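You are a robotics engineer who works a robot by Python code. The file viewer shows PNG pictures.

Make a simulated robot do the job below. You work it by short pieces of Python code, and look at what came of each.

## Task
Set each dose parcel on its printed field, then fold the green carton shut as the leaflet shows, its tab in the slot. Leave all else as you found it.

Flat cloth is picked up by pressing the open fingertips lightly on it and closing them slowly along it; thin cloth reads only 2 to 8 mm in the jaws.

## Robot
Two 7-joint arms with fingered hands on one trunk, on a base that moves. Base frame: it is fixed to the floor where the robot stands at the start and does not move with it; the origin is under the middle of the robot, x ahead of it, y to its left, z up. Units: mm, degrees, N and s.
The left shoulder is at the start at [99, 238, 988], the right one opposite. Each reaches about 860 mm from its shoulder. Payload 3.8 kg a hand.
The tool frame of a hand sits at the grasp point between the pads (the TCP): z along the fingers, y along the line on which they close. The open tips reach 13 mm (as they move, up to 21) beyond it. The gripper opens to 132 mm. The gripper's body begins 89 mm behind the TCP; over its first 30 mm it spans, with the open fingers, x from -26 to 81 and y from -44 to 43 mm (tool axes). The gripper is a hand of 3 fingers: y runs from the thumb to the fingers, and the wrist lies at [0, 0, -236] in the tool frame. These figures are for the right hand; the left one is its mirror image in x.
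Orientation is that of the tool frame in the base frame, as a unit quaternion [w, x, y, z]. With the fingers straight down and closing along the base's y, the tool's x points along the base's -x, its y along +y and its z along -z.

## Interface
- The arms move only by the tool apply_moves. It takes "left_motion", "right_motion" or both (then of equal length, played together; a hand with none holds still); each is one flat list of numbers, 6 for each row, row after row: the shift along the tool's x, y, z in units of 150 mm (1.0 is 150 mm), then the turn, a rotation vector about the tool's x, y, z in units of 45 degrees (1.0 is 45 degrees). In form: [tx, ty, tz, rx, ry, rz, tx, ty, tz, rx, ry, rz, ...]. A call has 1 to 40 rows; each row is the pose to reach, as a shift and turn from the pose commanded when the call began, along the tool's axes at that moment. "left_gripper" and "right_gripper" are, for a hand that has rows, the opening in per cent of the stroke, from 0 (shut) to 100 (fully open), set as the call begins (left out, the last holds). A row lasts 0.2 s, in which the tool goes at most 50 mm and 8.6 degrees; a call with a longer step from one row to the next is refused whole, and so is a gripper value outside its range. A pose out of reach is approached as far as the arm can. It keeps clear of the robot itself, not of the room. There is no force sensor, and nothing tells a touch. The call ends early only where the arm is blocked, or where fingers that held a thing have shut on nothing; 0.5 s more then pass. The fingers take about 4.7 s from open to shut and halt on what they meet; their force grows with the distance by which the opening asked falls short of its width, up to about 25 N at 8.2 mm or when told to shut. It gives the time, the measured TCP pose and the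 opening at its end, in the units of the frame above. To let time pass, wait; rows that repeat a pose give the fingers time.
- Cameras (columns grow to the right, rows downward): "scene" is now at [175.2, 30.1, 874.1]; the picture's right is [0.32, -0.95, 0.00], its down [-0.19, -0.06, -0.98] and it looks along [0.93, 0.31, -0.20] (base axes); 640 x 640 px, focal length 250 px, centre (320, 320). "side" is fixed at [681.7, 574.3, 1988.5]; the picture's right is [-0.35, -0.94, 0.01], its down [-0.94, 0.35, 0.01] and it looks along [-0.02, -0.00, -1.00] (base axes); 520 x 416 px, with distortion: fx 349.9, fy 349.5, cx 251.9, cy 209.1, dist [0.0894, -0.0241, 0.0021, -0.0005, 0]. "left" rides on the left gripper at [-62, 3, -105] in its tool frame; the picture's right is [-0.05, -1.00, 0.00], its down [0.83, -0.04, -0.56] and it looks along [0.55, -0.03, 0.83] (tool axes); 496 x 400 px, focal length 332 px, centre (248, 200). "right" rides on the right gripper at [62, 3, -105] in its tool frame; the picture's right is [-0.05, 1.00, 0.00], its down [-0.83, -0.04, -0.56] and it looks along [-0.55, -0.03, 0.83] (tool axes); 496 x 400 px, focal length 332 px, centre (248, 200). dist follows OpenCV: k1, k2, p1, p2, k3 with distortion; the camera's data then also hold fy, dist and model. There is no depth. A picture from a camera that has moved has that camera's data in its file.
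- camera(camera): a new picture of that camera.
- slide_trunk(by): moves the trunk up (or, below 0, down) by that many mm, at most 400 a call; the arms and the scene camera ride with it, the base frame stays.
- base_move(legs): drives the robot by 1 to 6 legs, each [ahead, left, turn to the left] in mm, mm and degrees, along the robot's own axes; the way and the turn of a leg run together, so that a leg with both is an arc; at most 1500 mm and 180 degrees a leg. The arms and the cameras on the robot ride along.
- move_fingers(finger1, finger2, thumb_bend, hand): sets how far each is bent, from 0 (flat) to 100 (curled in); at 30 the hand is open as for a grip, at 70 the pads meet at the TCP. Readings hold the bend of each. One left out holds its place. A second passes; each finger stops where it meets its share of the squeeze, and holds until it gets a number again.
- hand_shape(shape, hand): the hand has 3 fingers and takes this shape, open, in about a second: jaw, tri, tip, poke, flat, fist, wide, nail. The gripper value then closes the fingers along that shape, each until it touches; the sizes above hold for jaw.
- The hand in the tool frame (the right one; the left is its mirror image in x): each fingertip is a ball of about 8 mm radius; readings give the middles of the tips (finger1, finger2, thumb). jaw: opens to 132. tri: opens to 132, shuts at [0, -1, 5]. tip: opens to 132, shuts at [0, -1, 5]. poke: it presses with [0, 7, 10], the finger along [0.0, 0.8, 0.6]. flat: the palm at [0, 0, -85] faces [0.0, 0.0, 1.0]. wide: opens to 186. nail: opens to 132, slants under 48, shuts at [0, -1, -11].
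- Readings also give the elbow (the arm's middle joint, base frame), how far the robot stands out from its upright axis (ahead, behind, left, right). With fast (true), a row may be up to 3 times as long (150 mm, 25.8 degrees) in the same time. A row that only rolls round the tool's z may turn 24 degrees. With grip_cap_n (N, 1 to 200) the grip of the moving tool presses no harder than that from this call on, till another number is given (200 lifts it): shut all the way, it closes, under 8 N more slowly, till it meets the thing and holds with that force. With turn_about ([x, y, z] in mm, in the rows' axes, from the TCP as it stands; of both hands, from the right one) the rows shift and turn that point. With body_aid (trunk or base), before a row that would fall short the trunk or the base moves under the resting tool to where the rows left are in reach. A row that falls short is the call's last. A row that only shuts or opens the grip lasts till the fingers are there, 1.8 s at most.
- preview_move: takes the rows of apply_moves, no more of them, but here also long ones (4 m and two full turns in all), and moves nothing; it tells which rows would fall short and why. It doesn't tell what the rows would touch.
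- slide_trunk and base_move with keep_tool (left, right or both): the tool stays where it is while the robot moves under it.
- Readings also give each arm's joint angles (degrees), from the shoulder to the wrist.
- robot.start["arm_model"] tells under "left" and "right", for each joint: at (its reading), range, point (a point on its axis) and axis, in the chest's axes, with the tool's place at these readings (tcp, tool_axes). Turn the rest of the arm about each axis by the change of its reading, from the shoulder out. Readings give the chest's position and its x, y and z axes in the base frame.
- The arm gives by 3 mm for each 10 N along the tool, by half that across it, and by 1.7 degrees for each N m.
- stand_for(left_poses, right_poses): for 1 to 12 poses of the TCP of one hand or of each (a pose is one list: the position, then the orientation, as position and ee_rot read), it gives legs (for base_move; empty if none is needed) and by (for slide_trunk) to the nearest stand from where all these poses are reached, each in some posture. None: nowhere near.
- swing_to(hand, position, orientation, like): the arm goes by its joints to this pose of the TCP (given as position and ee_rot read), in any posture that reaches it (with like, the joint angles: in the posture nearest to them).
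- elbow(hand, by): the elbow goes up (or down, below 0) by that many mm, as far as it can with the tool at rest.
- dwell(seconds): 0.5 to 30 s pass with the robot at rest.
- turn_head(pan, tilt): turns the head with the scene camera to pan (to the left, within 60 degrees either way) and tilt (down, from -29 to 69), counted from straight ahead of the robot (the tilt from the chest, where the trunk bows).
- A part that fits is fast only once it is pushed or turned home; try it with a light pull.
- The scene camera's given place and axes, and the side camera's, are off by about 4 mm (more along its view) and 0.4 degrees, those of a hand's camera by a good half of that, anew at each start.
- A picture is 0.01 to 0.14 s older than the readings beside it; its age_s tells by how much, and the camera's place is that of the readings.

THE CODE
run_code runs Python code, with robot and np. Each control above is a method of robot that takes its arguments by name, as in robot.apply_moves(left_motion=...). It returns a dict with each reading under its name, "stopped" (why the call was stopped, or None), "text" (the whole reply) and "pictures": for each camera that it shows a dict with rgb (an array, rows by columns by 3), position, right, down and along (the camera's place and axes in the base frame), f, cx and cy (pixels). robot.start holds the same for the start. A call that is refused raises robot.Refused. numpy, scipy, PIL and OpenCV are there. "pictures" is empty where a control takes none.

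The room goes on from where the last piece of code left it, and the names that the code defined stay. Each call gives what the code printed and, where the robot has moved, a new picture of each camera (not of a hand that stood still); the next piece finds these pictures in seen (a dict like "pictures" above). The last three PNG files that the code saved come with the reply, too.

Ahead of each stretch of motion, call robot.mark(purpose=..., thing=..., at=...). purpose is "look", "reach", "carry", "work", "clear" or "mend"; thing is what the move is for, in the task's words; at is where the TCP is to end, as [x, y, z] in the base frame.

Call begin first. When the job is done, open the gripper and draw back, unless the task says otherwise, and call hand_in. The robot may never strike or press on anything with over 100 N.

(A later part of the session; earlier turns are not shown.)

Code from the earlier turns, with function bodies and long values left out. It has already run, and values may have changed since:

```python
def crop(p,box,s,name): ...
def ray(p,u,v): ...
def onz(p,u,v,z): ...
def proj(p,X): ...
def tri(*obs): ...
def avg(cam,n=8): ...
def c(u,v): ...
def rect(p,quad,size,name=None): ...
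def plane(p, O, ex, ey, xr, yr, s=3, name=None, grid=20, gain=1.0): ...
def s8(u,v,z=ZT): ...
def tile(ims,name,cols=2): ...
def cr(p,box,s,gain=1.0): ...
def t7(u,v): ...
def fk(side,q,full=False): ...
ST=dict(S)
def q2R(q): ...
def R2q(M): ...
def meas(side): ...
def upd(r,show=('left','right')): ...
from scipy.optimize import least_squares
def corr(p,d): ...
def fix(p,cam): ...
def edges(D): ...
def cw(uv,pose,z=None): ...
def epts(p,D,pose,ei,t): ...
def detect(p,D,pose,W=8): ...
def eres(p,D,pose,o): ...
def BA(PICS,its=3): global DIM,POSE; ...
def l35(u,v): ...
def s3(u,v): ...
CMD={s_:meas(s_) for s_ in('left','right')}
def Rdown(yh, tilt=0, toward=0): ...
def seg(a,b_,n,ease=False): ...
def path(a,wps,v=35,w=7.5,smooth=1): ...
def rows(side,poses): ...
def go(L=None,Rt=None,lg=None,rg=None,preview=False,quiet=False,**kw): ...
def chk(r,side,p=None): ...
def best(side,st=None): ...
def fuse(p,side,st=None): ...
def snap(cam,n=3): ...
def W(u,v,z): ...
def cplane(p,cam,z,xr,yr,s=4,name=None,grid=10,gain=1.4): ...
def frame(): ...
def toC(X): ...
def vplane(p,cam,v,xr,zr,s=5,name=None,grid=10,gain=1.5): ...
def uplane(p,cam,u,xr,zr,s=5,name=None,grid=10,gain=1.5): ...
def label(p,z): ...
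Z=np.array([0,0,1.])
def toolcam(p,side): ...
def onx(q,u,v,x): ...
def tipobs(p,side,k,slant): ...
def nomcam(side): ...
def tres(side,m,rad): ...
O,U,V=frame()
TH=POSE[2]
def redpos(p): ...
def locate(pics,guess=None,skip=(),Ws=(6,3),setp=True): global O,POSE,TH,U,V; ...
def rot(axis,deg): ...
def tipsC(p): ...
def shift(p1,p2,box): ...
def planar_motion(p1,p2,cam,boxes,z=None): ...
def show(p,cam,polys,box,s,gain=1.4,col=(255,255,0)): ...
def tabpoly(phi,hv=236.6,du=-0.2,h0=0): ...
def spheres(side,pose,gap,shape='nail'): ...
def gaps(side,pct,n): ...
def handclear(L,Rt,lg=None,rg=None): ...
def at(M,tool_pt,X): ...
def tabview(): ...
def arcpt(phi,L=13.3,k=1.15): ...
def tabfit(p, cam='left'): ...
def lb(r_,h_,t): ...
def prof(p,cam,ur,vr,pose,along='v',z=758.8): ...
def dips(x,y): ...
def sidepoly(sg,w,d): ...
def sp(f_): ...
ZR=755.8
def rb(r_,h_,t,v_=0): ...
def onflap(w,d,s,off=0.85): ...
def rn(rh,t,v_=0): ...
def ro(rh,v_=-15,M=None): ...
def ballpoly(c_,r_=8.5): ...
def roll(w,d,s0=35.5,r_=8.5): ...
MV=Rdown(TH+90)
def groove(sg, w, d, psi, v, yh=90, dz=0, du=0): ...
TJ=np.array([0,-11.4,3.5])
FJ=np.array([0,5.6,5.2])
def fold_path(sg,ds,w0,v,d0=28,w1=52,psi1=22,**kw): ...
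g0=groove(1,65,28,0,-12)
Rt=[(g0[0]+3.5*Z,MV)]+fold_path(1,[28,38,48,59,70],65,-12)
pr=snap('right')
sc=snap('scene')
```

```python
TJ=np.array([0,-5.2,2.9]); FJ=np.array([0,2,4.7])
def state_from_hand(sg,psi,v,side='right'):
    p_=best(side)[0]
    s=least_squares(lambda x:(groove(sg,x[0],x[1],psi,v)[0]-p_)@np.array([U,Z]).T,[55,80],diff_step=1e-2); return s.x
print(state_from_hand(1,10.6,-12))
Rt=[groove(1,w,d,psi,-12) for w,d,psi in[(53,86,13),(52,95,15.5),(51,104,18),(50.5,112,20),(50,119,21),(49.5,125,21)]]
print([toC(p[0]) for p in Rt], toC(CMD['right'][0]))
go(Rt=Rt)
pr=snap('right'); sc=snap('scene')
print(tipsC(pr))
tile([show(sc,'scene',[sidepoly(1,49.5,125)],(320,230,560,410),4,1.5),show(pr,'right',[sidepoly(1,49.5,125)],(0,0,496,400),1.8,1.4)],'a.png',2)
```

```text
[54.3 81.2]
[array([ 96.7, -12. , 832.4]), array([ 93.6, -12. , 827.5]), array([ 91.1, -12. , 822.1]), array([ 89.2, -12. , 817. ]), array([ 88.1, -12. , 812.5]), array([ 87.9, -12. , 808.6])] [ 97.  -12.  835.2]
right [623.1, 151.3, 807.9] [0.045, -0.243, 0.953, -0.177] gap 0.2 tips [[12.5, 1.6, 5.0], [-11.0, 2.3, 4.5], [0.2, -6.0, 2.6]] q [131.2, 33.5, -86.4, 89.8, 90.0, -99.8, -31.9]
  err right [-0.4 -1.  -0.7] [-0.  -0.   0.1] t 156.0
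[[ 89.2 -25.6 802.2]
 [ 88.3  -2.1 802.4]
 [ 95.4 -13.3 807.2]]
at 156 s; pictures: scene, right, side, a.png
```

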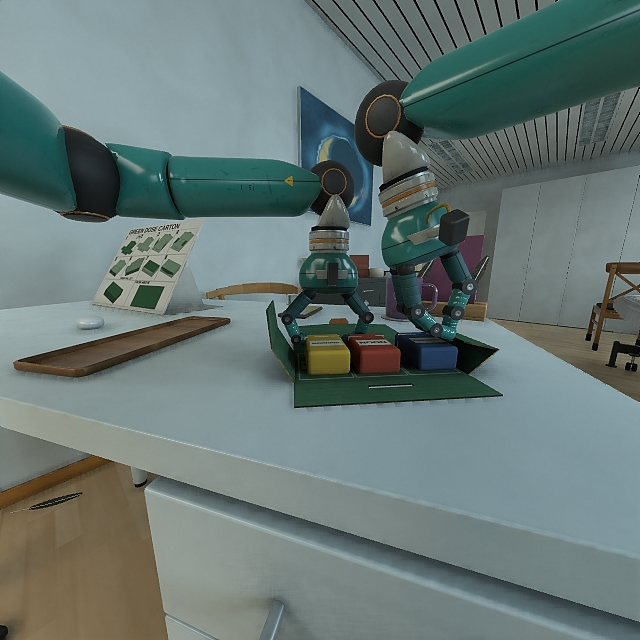

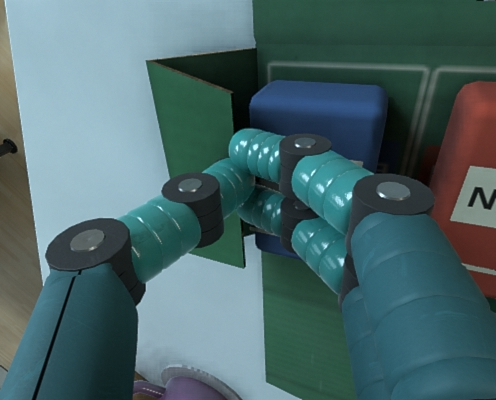

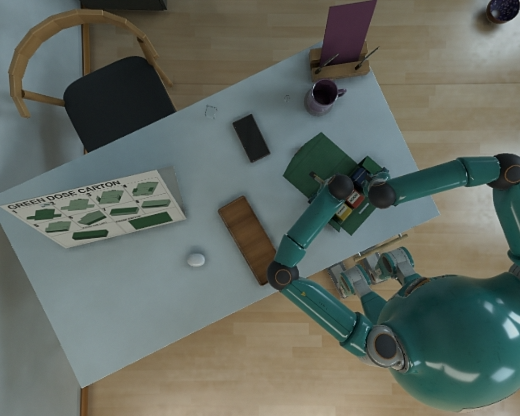

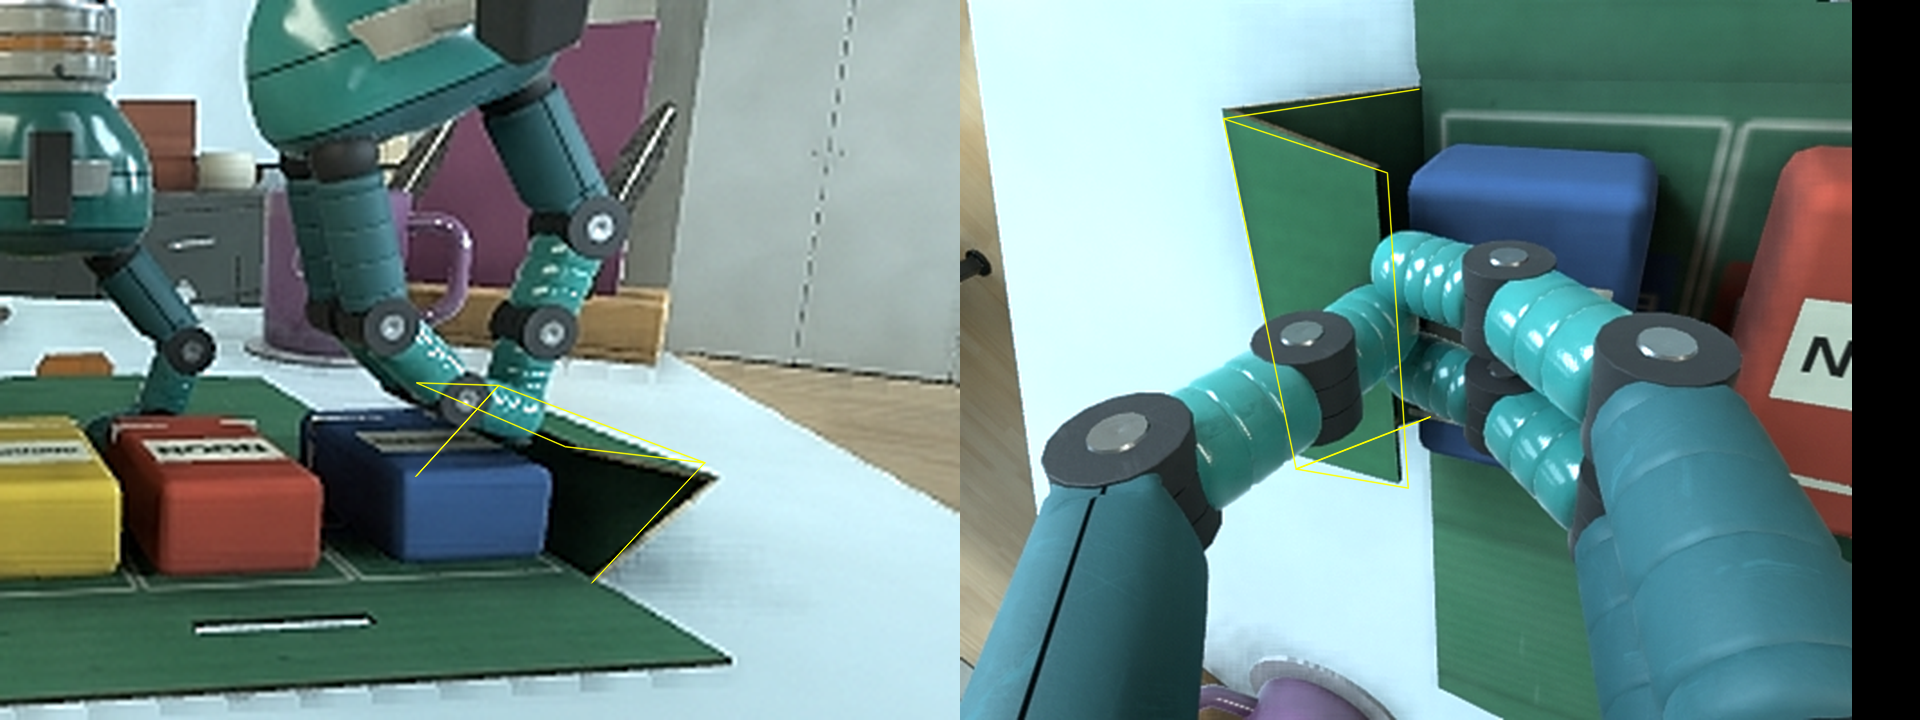

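```python
locate([('scene',sc),('side',snap('side')),('right',pr)],skip=range(4,14))
tile([show(sc,'scene',[sidepoly(-1,60,23)],(240,280,340,410),7,1.5)],'a.png',2)
c0=CMD['right']
gl=groove(-1,60,23,0,-26)
Rt=[(c0[0]-1.7*U-2.3*Z,c0[1]),(c0[0]-3.5*U-4.4*Z,c0[1])]
Rt+=path(Rt[-1],[(W(82,-14,822),Rdown(TH+90,19,TH-90),10),(W(84,-20,850),Rdown(TH+90,10,TH-90),15)])
Rt2=path(Rt[-1],[(W(40,-45,866),MV),(W(-90,-45,866),MV),(gl[0]+12*Z,MV,20)])
handclear(None,Rt+Rt2)
handclear(None,[groove(-1,w,d,psi,-26) for w,d,psi in[(60,23,0),(58,60,6),(55,90,12),(52,115,16),(50,131,16)]])
go(Rt=Rt+Rt2+[groove(-1,w,d,psi,-26) for w,d,psi in[(60,23,0),(58,60,6),(55,90,12),(52,115,16),(50,131,16)]],preview=True)
```

```text
pose [592.27, 235.51, 28.58] n [87, 115, 36] rms 0.29
0:23(wrist/wrist) z-11,32 1:22(wrist/wrist) z-11,30 2:28(wrist/wrist) z-11,39 3:36(wrist/wrist) z-11,49 4:54(wrist/palm) z-11,62 5:62(wrist/palm) z-11,77 6:64(wrist/palm) z-11,86 7:65(wrist/palm) z-11,92 8:56(wrist/palm) z-11,94 9:51(wrist/palm) z-11,94 10:51(wrist/palm) z-11,94 11:51(wrist/palm) z-11,94 12:51(wrist/palm) z-11,93 13:51(wrist/palm) z-11,91 14:52(wrist/palm) z-11,89
0:52(wrist/palm) z-11,77 1:37(wrist/palm) z-11,72 2:32(wrist/wrist) z-11,58 3:31(wrist/wrist) z-11,43 4:29(wrist/wrist) z-11,33
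20 rows: every row is in reach
right fingertips at the last pose, as now bent (base frame): [[513.0, 302.0, 802.0], [534.0, 313.0, 802.0], [527.0, 301.0, 801.0]]
at 156 s; pictures: scene, side, a.png
```

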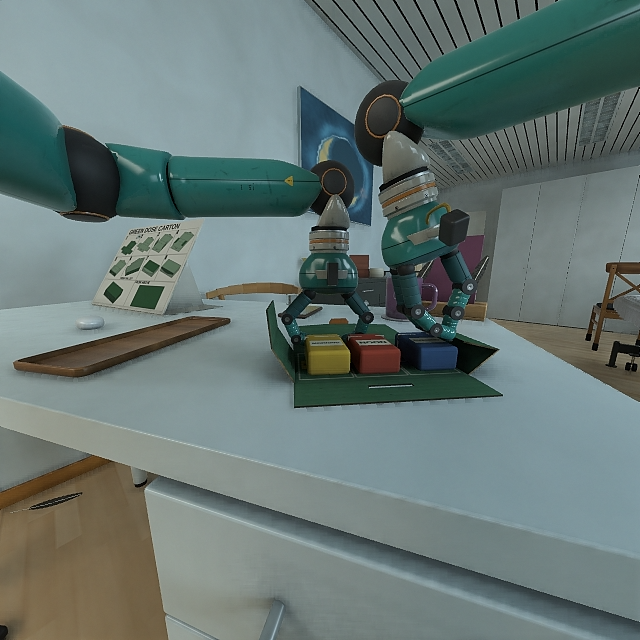

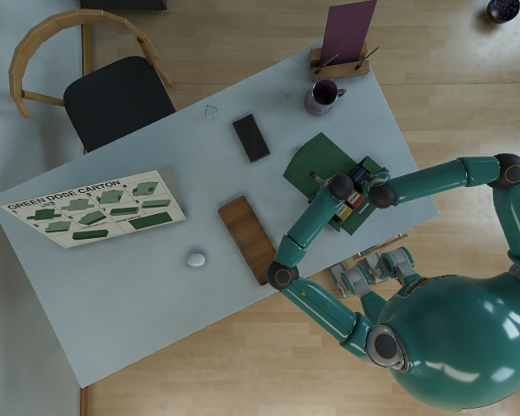

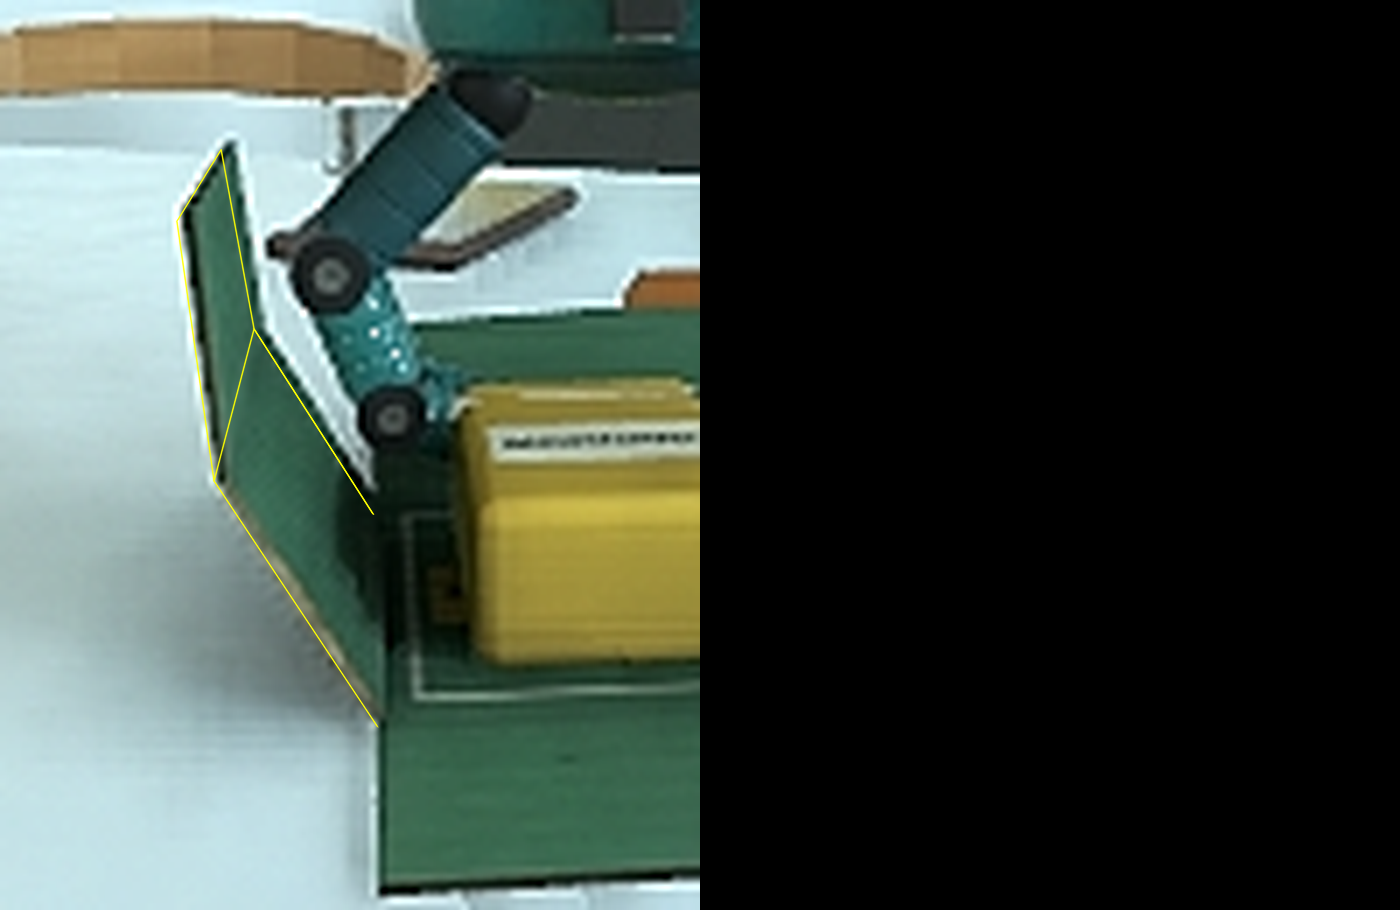

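```python
go(Rt=Rt[:2]); sc1=snap('scene')
gl=groove(-1,61,24,0,-20)
robot.mark(purpose='reach',thing='left dust flap of the green carton',at=gl[0].tolist())
Rt=path(CMD['right'],[(W(84,-13,824),Rdown(TH+90,19,TH-90),10),(W(84,-16,852),Rdown(TH+90,12,TH-90),15),(W(40,-22,864),Rdown(TH+90,6,TH-90)),(W(-95,-22,866),MV),(gl[0]+8*Z,MV,18)])
go(Rt=Rt)
pr=snap('right'); sc=snap('scene')
print(tipsC(pr))
tile([show(sc1,'scene',[sidepoly(1,46,131)],(340,260,540,410),4,1.5),show(sc,'scene',[sidepoly(1,62,65)],(340,260,540,410),4,1.5),show(sc,'scene',[sidepoly(-1,61,24)],(200,260,400,410),4,1.5),show(pr,'right',[sidepoly(-1,61,24)],(0,0,496,400),1.5,1.4)],'a.png',2)
```

```text
right [622.1, 154.9, 803.9] [0.045, -0.243, 0.953, -0.177] gap 0.2 tips [[12.1, 3.0, 4.5], [-11.9, 2.8, 5.3], [0.2, -6.0, 2.6]] q [130.9, 32.8, -86.5, 89.5, 89.7, -99.7, -31.5]
  err right [ 0.2 -0.5 -0.3] [-0.  -0.   0.1] t 156.9
right [511.4, 339.8, 858.8] [0.001, -0.248, 0.969, -0.002] gap 0.2 tips [[12.1, 3.0, 4.5], [-11.9, 2.8, 5.3], [0.2, -6.0, 2.6]] q [137.0, 14.3, -74.7, 75.5, 101.3, -93.1, -23.8]
  err right [-1.  -0.4  1.3] [-0.2 -0.2  0.2] t 160.1
[[-133.3  -32.9  853.9]
 [-133.2   -8.9  853.2]
 [-124.3  -21.   855.9]]
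at 161 s; pictures: scene, right, side, a.png
```

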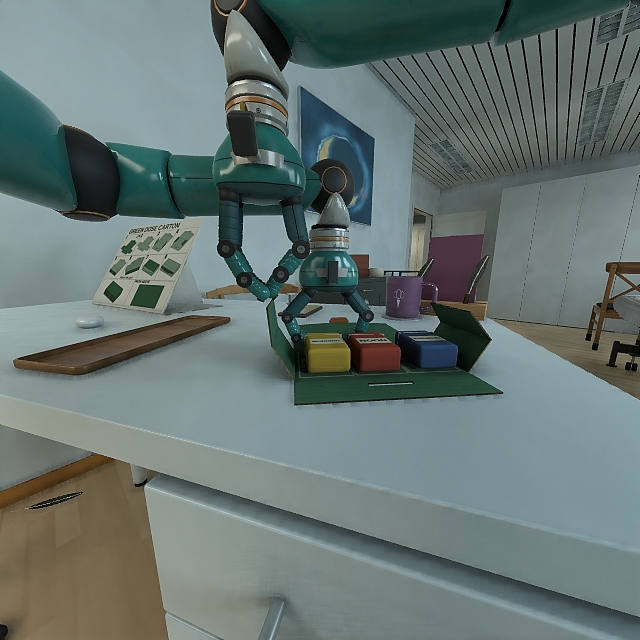

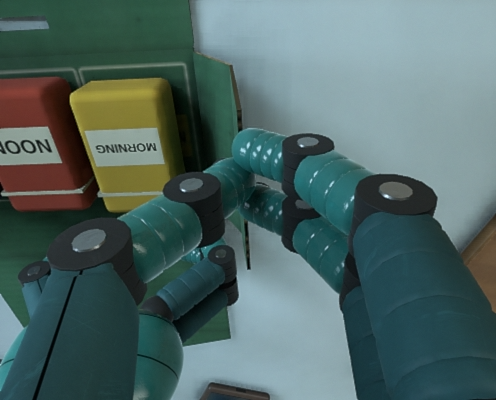

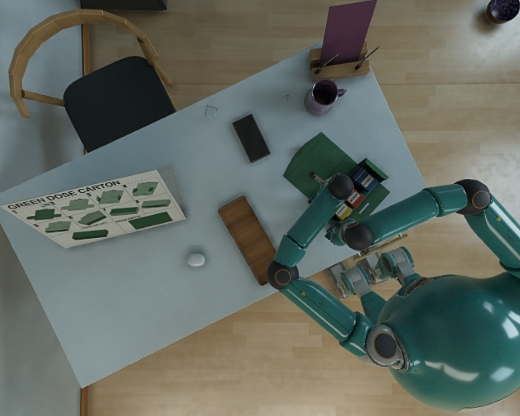

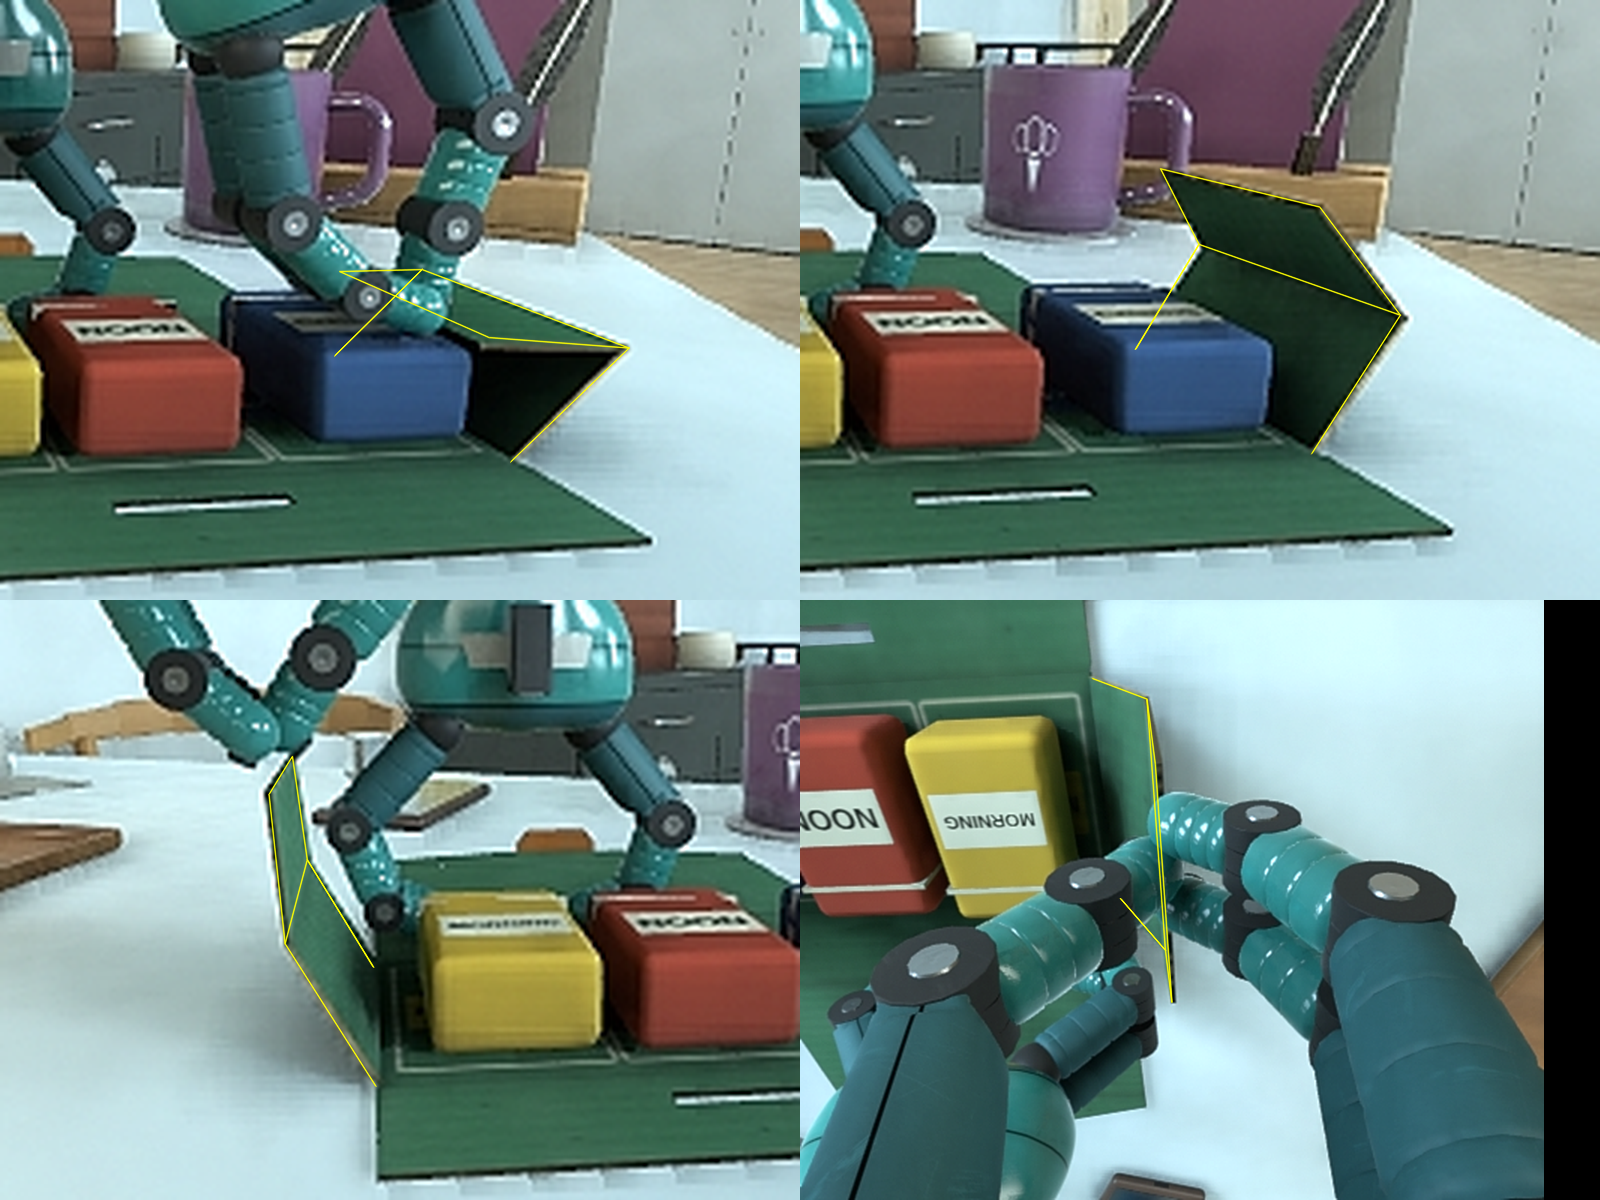

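```python
TJ=np.array([0,-5.7,2.7]); FJ=np.array([0,2.5,4.8])
st=[(61,24,0),(61,35,2),(60,47,4.5),(58.5,59,7),(57,71,10),(55.5,82,13),(54,93,16),(52.5,103,19),(51,112,21),(50,120,22)]
robot.mark(purpose='work',thing='left dust flap of the green carton',at=groove(-1,48,132,22,-20)[0].tolist())
Rt=[(gl[0]+3*Z,MV)]+[groove(-1,w,d,psi,-20) for w,d,psi in st]
handclear(None,Rt)
go(Rt=Rt)
pr=snap('right'); sc=snap('scene')
print(tipsC(pr))
tile([show(sc,'scene',[sidepoly(-1,50,120)],(220,270,380,410),5,1.5),show(pr,'right',[sidepoly(-1,50,120)],(0,0,496,400),1.75,1.4)],'a.png',2)
```

```text
0:46(wrist/palm) z-11,81 1:46(wrist/palm) z-11,78 2:39(wrist/palm) z-11,77 3:34(wrist/palm) z-11,75 4:31(wrist/palm) z-11,72 5:29(wrist/palm) z-11,67 6:26(wrist/wrist) z-11,62 7:24(wrist/wrist) z-11,56 8:25(wrist/wrist) z-11,49 9:26(wrist/wrist) z-11,44 10:27(wrist/wrist) z-11,39
right [529.3, 305.4, 811.9] [-0.048, -0.241, 0.952, 0.184] gap 0.2 tips [[12.1, -0.8, 4.1], [-12.2, -0.4, 2.7], [-0.5, -3.5, 0.6]] q [119.4, 30.7, -69.4, 91.3, 100.0, -76.4, -29.1]
  err right [-1.1 -1.8 -1.4] [-0.1  0.1 -0.1] t 163.8
[[-92.7 -34.2 807.8]
 [-92.4  -9.9 809.2]
 [-88.8 -21.6 810. ]]
at 164 s; pictures: scene, right, side, a.png
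```

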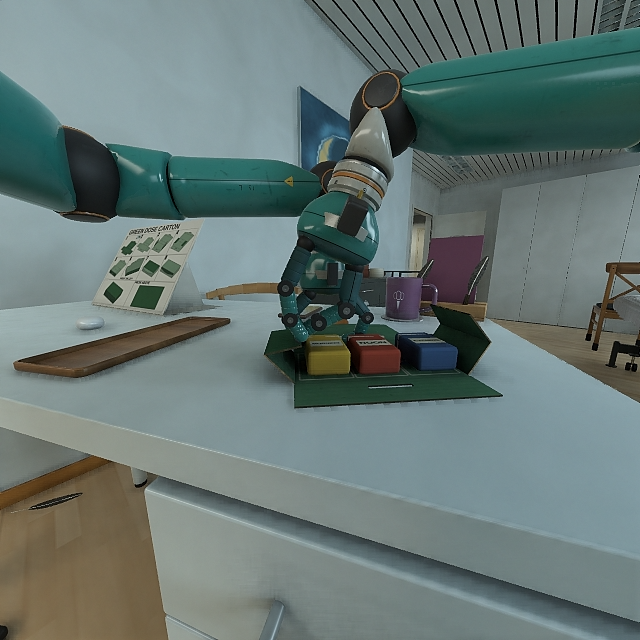

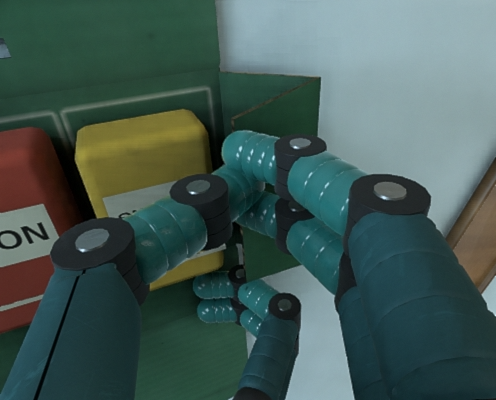

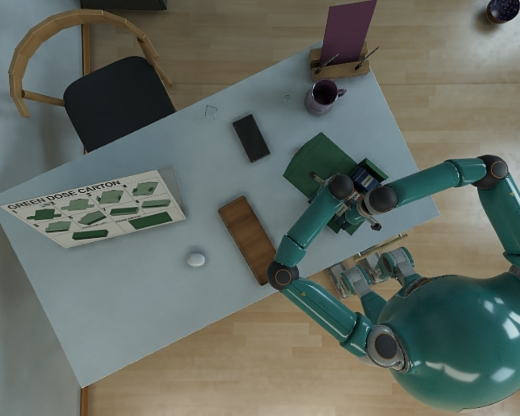

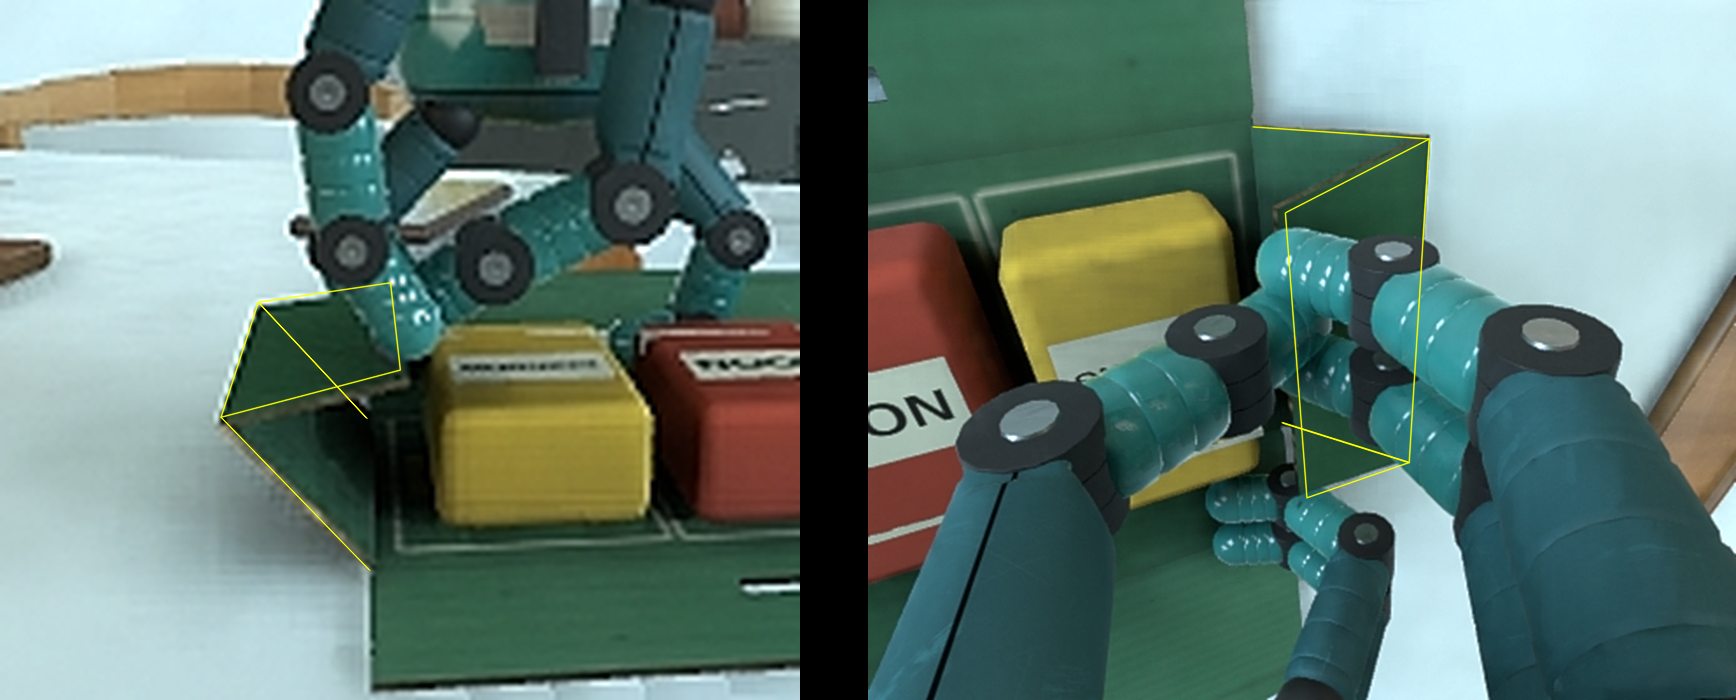

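```python
for s_ in('left','right'): print([j['range'] for j in robot.start['arm_model'][s_]['joints']] if 'joints' in robot.start['arm_model'][s_] else robot.start['arm_model'][s_])
c0=CMD['right']
for yh in(0,180):
    M=Rdown(TH+yh,5,TH)
    Rt=path(c0,[(W(-85,-25,865),MV),(W(-30,-90,830),M),(W(-30,-90,756),M),(W(-30,-25,800),M)],v=50,w=8.5)
    go(Rt=Rt,preview=True)
MH=Rdown(TH+90,48,TH)
Rt=path(c0,[(W(-85,-25,865),MV),(W(0,10,840),MH),(W(0,10,800),MH),(W(0,-90,830),MH),(W(0,-110,780),MH),(W(0,-70,778),MH)],v=50,w=8.5)
go(Rt=Rt,preview=True)
ML=Rdown(TH,68,TH-90)
L=path(CMD['left'],[(W(-46,81,800),MV),(W(0,237,773),Rdown(TH)),(W(0,157,915),Rdown(TH,55,TH))],v=50,w=8.5)
go(L=L,preview=True)
L=[L[-1]]+path(L[-1],[(W(-130,220,800),ML),(W(-80,220,790),ML),(W(-70,140,840),ML),(W(-60,50,820),ML)],v=50,w=8.5)
go(L=L,preview=True)
```

```text
{'at': [81.04, 91.86, -22.66, 106.2, -79.63, 110.43, -50.48], 'range': [[-66.0, 170.0], [-23.0, 147.0], [-147.0, 147.0], [2.0, 144.0], [-164.0, 164.0], [-115.0, 115.0], [-172.0, 172.0]], 'point': [[20.0, 173.9, 0.0], [40.2, 237.8, 16.5], [65.4, 328.1, 40.2], [139.5, 528.4, 118.9], [190.9, 495.3, 197.7], [275.4, 374.7, 336.4], [305.2, 374.7, 290.2]], 'axis': [[0.0, -0.9553, -0.2955], [0.1558, -0.2919, 0.9437], [-0.2612, -0.9335, -0.2457], [0.8191, -0.0797, -0.5681], [-0.4175, 0.5962, -0.6857], [0.5343, 0.7715, 0.3454], [-0.543, 0.0, 0.8398]], 'slides': [False, False, False, False, False, False, False], 'tcp': [403.7, 374.6, 138.0], 'tool_axes': [[-0.8398, -0.0002, -0.543], [-0.0002, 1.0, -0.0002], [0.543, 0.0, -0.8398]]}
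{'at': [127.29, 47.08, -50.15, 102.95, 107.39, -115.17, 0.36], 'range': [[-66.0, 170.0], [-23.0, 147.0], [-147.0, 147.0], [2.0, 144.0], [-164.0, 164.0], [-115.0, 115.0], [-172.0, 172.0]], 'point': [[20.0, -173.9, 0.0], [36.2, -233.2, 31.3], [102.9, -264.3, 94.1], [256.1, -311.4, 255.7], [253.0, -228.8, 311.4], [205.1, -45.6, 382.9], [235.1, -45.6, 336.8]], 'axis': [[0.0, -0.9553, 0.2955], [0.6058, -0.2351, -0.7601], [0.6897, -0.3209, 0.6491], [-0.7192, -0.4074, 0.5628], [-0.2362, 0.9052, 0.3533], [0.8385, 0.0062, 0.5448], [0.5449, -0.0003, -0.8385]], 'slides': [False, False, False, False, False, False, False], 'tcp': [333.9, -45.7, 184.8], 'tool_axes': [[-0.8385, 0.0001, -0.5449], [0.0003, 1.0, -0.0002], [0.5449, -0.0003, -0.8385]]}
18 rows: every row is in reach
right fingertips at the last pose, as now bent (base frame): [[550.0, 260.0, 795.0], [562.0, 239.0, 796.0], [554.0, 248.0, 798.0]]
18 rows: every row is in reach
right fingertips at the last pose, as now bent (base frame): [[563.0, 240.0, 795.0], [552.0, 261.0, 796.0], [559.0, 251.0, 798.0]]
16 rows: right hand would fall short: row 14, 15 (row 14: joint 4 at its end (1 is at the shoulder); short by 22.0 mm and 0.0 degrees; another posture of the arm reaches the last pose; with body_aid the robot looks for a place from which the rows are in reach)
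right fingertips at the last pose, as now bent (base frame): [[527.0, 198.0, 766.0], [541.0, 206.0, 784.0], [533.0, 199.0, 776.0]]
20 rows: left hand would fall short: row 18, 19, 20 (row 18: the arm would meet the other arm; short by 13.0 mm and 4.0 degrees; the last pose is in reach with the trunk moved by -100.0 mm; with body_aid the robot looks for a place from which the rows are in reach)
left fingertips at the last pose, as now bent (base frame): [[743.0, 303.0, 946.0], [732.0, 324.0, 947.0], [706.0, 297.0, 898.0]]
18 rows: left hand would fall short: row 1, 2, 3, 4, 5, 6, 7, 8, 9, 10, 11, 12, 13, 14, 15, 16, 17, 18 (row 1: the arm would meet the other arm; short by 155.0 mm and 83.0 degrees; another posture of the arm reaches the last pose; with body_aid the robot looks for a place from which the rows are in reach)
left fingertips at the last pose, as now bent (base frame): [[631.0, 333.0, 836.0], [628.0, 341.0, 813.0], [576.0, 309.0, 825.0]]
at 164 s; pictures: scene, side
```

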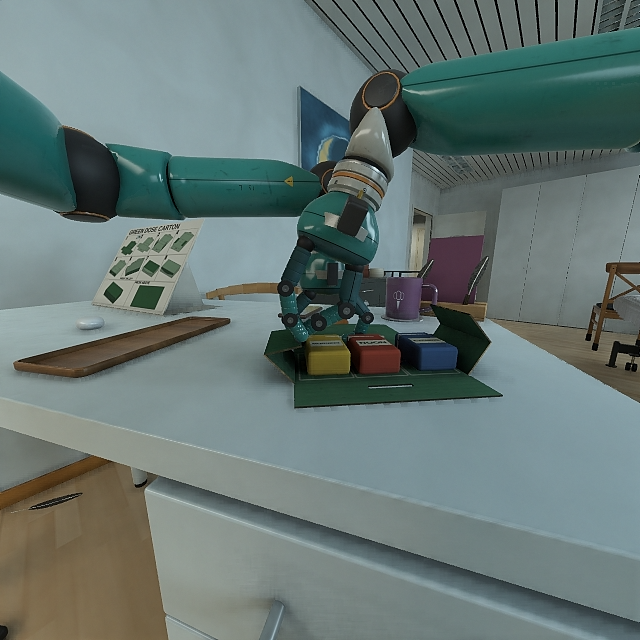

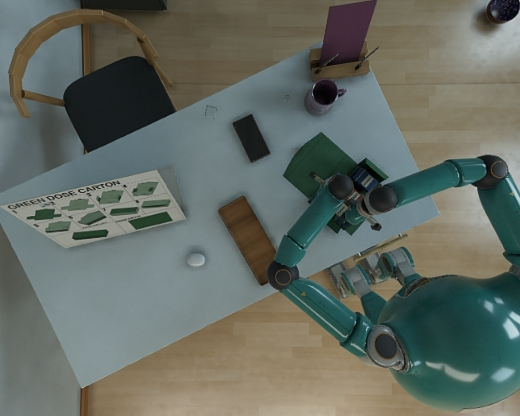

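```python
PARC=[(-61.5,0),(-1.3,-1.5),(61.5,0)]
def sphC(side,pose,gap,shape):
    s,nm=spheres(side,pose,gap,shape); c_=toC(s[:,:3]); c_=np.array(c_,float); c_[:,2]-=759.4; return c_,s[:,3],nm
def parcd(c_,r_):
    d=[]
    for u,v in PARC:
        q=np.abs(c_-[u,v,14.5])-np.array([24,38,14.5])+5
        d.append(np.linalg.norm(np.maximum(q,0),axis=1)+np.minimum(q.max(1),0)-5-r_)
    return np.min(d,0)
def fw(r_,h_,t,gap,u=-31,nail=None):
    N_=nail if nail is not None else [0,np.interp(gap,[0,21,42],[-9,-19,-31])+5.4,-1.9]
    return at(Rdown(TH,t,TH),N_,W(u,-50.5-r_,ZR+0.7+h_))
for gap in(15,18,21,25):
    o=[]
    for ph in(None,1,12,26,40,55,70,85,100,114):
        r_,h_=(48.4-2,-1) if ph is None else arcpt(ph,48.4,0.6)
        c_,rr,nm=sphC('right',fw(r_,h_,6.5,gap),gap,'nail'); d=parcd(c_,rr); o.append('%.1f%s'%(d.min(),nm[d.argmin()]))
    print(gap,o)
print([np.round(arcpt(p,48.4,1.1),1).tolist() for p in(1,12,26,40,55,70,85,100,114)])
```

```text
15 ['0.2f2m', '0.5f2m', '3.2f2mT', '7.9f2mT', '14.1f2mT', '17.0f2dT', '17.4f2dT', '18.8f1dT', '18.0f1dT', '13.4thdT']
18 ['-2.1f2m', '-1.4f2m', '1.3f2mT', '7.2f2mT', '13.8f2d', '15.7f2dT', '17.1f2dT', '19.1f1dT', '18.3f1dT', '13.4thdT']
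21 ['-4.4f2m', '-3.6f2mT', '-0.3f2mT', '6.8f2mT', '12.7f2d', '14.6f2dT', '17.2f2dT', '19.5f1dT', '18.7f1dT', '13.4thdT']
25 ['-7.2f2m', '-7.1f2mT', '-1.9f2mT', '6.7f2d', '10.7f2d', '13.4f2dT', '17.6f1dT', '19.9f1dT', '19.1f1dT', '13.4thdT']
[[42.9, 4.0], [42.4, 12.0], [39.4, 21.6], [34.1, 30.0], [26.2, 37.1], [16.5, 41.8], [5.7, 43.7], [-5.5, 42.7], [-15.6, 39.2]]
at 164 s; pictures: none, as the robot has not moved
```

```python
c0=CMD['right']
go(Rt=[(c0[0]-0.7*U-3*Z,c0[1]),(c0[0]-1.5*U-6*Z,c0[1])]); sc1=snap('scene')
GAP=12.7
pre=fw(48.4+5,7,7,GAP)
robot.mark(purpose='reach',thing='front wall of the green carton',at=pre[0].tolist())
Rt=path(CMD['right'],[(W(-86,-21,826),Rdown(TH+90,20,TH+90),11),(W(-80,-26,850),Rdown(TH+88,13,TH+90),15),(W(-55,-60,862),Rdown(TH+78,6,TH+90),25)])
go(Rt=Rt)
upd(robot.hand_shape(shape='nail',hand='right'),show=('right',))
pr=snap('right'); sc=snap('scene')
tile([show(sc1,'scene',[sidepoly(-1,48,133)],(220,270,380,410),5,1.5),show(sc,'scene',[sidepoly(-1,60,67)],(220,270,380,410),5,1.5)],'a.png',2)
```

```text
right [529.2, 307.4, 807.6] [-0.048, -0.241, 0.952, 0.183] gap 0.2 tips [[12.3, 0.9, 4.4], [-12.1, 0.6, 4.6], [-0.2, -2.7, 1.5]] q [119.0, 30.3, -69.7, 91.0, 99.5, -76.1, -29.2]
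  err right [-0.5 -1.1  0.3] [-0.3  0.1 -0.1] t 164.7
right [514.8, 254.0, 860.3] [-0.015, -0.143, 0.988, 0.049] gap 0.2 tips [[12.1, 1.8, 4.6], [-12.4, 1.9, 4.1], [-0.4, -5.9, 2.0]] q [130.9, 33.0, -72.3, 97.6, 103.1, -88.5, -8.6]
  err right [ 1.5 -1.1 -1.7] [ 0.  -0.4 -0.1] t 166.3
right [514.9, 254.5, 860.1] [-0.017, -0.142, 0.988, 0.049] gap 131.8 tips [[11.6, 68.6, 7.9], [-12.5, 72.5, 6.7], [-0.3, -72.2, 6.3]] q [130.9, 32.9, -72.3, 97.4, 103.1, -88.5, -8.9]
at 167 s; pictures: scene, right, side, a.png
```

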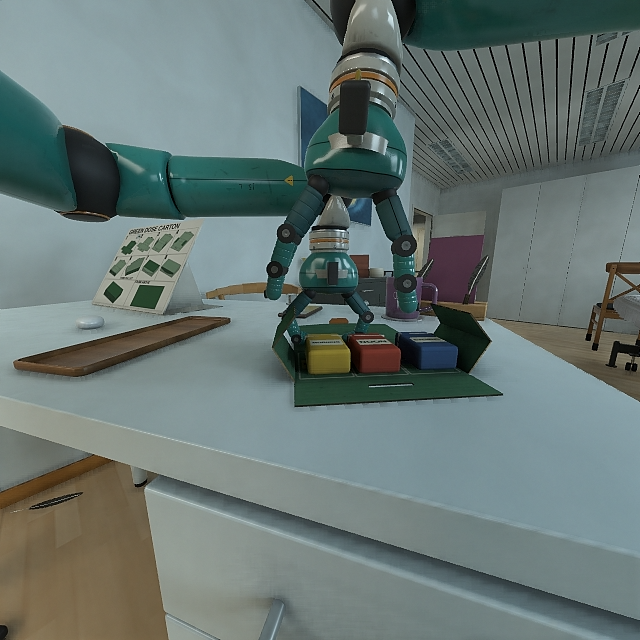

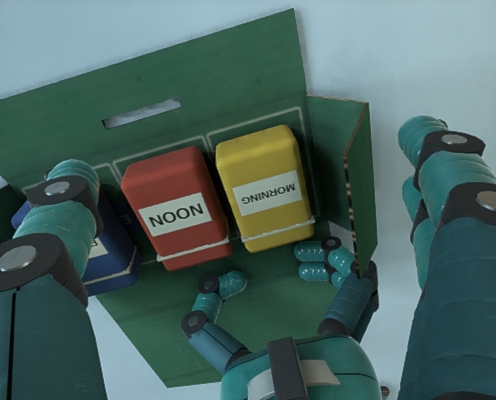

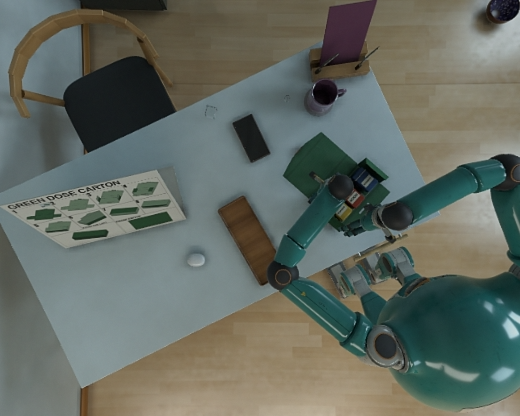

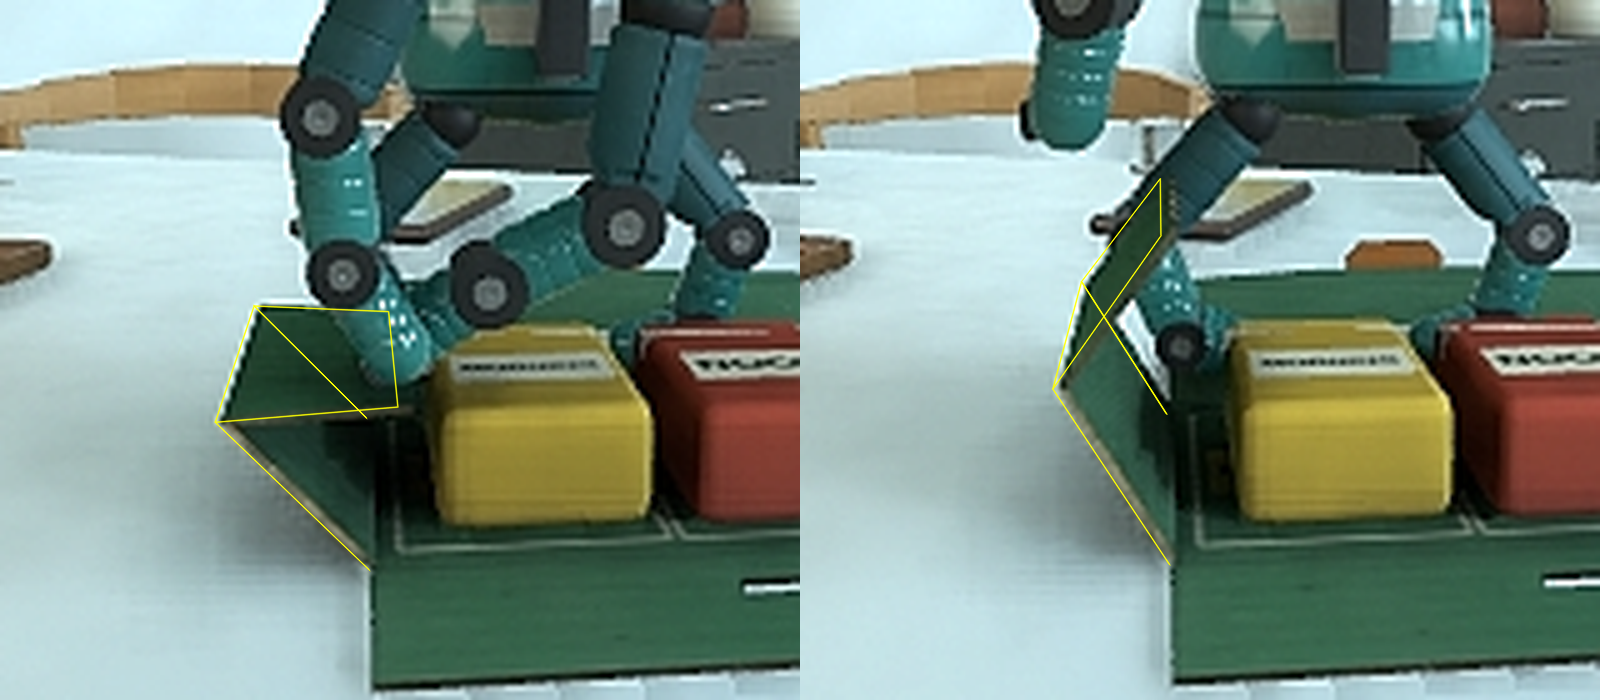

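```python
locate([('scene',sc),('side',snap('side')),('right',pr)],skip=range(4,14))
def quad(a,b_,c_,d,n=14,m=26):
    s,t=np.meshgrid(np.linspace(0,1,n),np.linspace(0,1,m)); s=s.reshape(-1,1); t=t.reshape(-1,1); a,b_,c_,d=[np.array(x,float) for x in(a,b_,c_,d)]
    return (a*(1-s)+b_*s)*(1-t)+(d*(1-s)+c_*s)*t
def sidecloud(sg,w,d):
    p=sidepoly(sg,w,d); return np.r_[quad(p[0],p[1],p[4],p[5]),quad(p[1],p[2],p[3],p[4])]+[0,0,0.8]
def clear(side,poses,pct,cloud,shape=None):
    g=gaps(side,pct,len(poses)); o=[]
    for i,p_ in enumerate(poses):
        c_,rr,nm=sphC(side,p_,g[i],shape or ST[side+'_shape']); d=parcd(c_,rr); cl=cloud[i] if isinstance(cloud,list) else cloud
        e=np.linalg.norm(c_[:,None]-cl[None],axis=2).min(1)-rr-0.85
        o.append('%d: p%.0f c%.1f%s z%.0f'%(i,d.min(),e.min(),nm[e.argmin()],(c_[:,2]-rr).min()))
    print(' | '.join(o))
SIDES=np.r_[sidecloud(1,60.5,67),sidecloud(-1,61,69)]
pre=fw(48.4+5,6,7,GAP)
mid=(pre[0]+36*Z-4*V,pre[1])
Rt=seg(CMD['right'],mid,17)+seg(mid,pre,6)
clear('right',Rt,9.6,SIDES); handclear(None,Rt,rg=9.6)
```

```text
pose [592.0, 235.65, 28.47] n [88, 102, 84] rms 0.32
0: p66 c28.6f2dT z79 | 1: p67 c21.6f2dT z75 | 2: p61 c15.4f2dT z72 | 3: p55 c10.5f2dT z68 | 4: p49 c8.0f1dT z65 | 5: p44 c3.1f1dT z61 | 6: p40 c1.6f1dT z58 | 7: p36 c4.7f1dT z54 | 8: p32 c10.2f1dT z51 | 9: p28 c15.6f1d z47 | 10: p25 c20.7f1d z43 | 11: p22 c24.2f1mT z40 | 12: p20 c28.1f1mT z36 | 13: p21 c32.7f1mT z33 | 14: p28 c36.9f1mT z40 | 15: p32 c41.8f1mT z41 | 16: p33 c47.2f1m z38 | 17: p28 c47.0f1m z32 | 18: p23 c46.7f1pT z27 | 19: p19 c45.4f1pT z21 | 20: p16 c44.9f1pT z15 | 21: p14 c45.2f1pT z10 | 22: p11 c46.1f1pT z4
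0:65(wrist/palm) z-11,79 1:67(wrist/palm) z-11,76 2:69(wrist/palm) z-11,72 3:71(wrist/palm) z-11,69 4:71(palm/f2mT) z-11,65 5:70(palm/f2mT) z-11,62 6:69(palm/f2mT) z-11,58 7:70(palm/f2mT) z-11,54 8:71(palm/f2mT) z-11,51 9:74(palm/f2mT) z-11,47 10:77(palm/f2mT) z-11,44 11:79(palm/f2pT) z-11,40 12:82(palm/f2pT) z-11,37 13:84(palm/f2pT) z-11,33 14:82(palm/f2pT) z-11,40 15:83(palm/f2pT) z-11,42 16:86(palm/f1pT) z-11,38 17:87(palm/f1pT) z-11,33 18:88(palm/f1pT) z-11,27 19:90(palm/f1pT) z-11,21 20:91(palm/f1pT) z-11,16 21:93(palm/f1pT) z-11,10 22:94(palm/f1pT) z-11,4
at 167 s; pictures: none, as the robot has not moved
```

```python
Rt=seg(CMD['right'],mid,17); Rt=[(p+Z*17*np.sin(np.pi*(i+1)/17),M) for i,(p,M) in enumerate(Rt)]+seg(mid,pre,6)
clear('right',Rt,9.6,SIDES)
go(Rt=Rt,rg=9.6)
pr=snap('right'); sc=snap('scene'); print(tipsC(pr))
locate([('scene',sc),('side',snap('side')),('right',pr)],skip=range(4,14),setp=False)
tile([cplane(pr,'right',760.2,(-90,30),(-135,-25),7),cr(sc,(270,290,440,430),5.5,1.5)],'a.png',2)
```

```text
0: p69 c31.2f2dT z82 | 1: p73 c27.2f2dT z81 | 2: p69 c24.1f2dT z81 | 3: p66 c21.9f2dT z80 | 4: p63 c21.0f1dT z78 | 5: p60 c18.1f1dT z76 | 6: p57 c16.0f1dT z74 | 7: p53 c15.3f1dT z71 | 8: p49 c16.1f1dT z67 | 9: p45 c18.6f1dT z63 | 10: p40 c22.7f1dT z59 | 11: p35 c27.4f1d z53 | 12: p31 c31.9f1d z48 | 13: p28 c34.4f1mT z42 | 14: p33 c37.8f1mT z46 | 15: p34 c42.1f1mT z45 | 16: p33 c47.2f1m z38 | 17: p28 c47.0f1m z32 | 18: p23 c46.7f1pT z27 | 19: p19 c45.4f1pT z21 | 20: p16 c44.9f1pT z15 | 21: p14 c45.2f1pT z10 | 22: p11 c46.1f1pT z4
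right [494.0, 219.8, 760.1] [0.031, 0.511, 0.858, 0.053] gap 13.5 tips [[12.5, 15.5, -10.6], [-11.6, 13.8, -11.4], [0.2, -15.9, -12.6]] q [128.0, 35.0, -85.9, 114.2, 87.2, -77.9, 82.6]
  err right [-0.5  1.7 -1.7] [ 0.1 -0.  -0. ] t 172.2
[[ -44.6  -79.6  772.7]
 [ -20.5  -81.4  773.2]
 [ -32.2 -111.   770.8]]
pose [593.11, 234.76, 28.57] n [60, 124, 44] rms 0.28
at 172 s; pictures: scene, right, side, a.png
```

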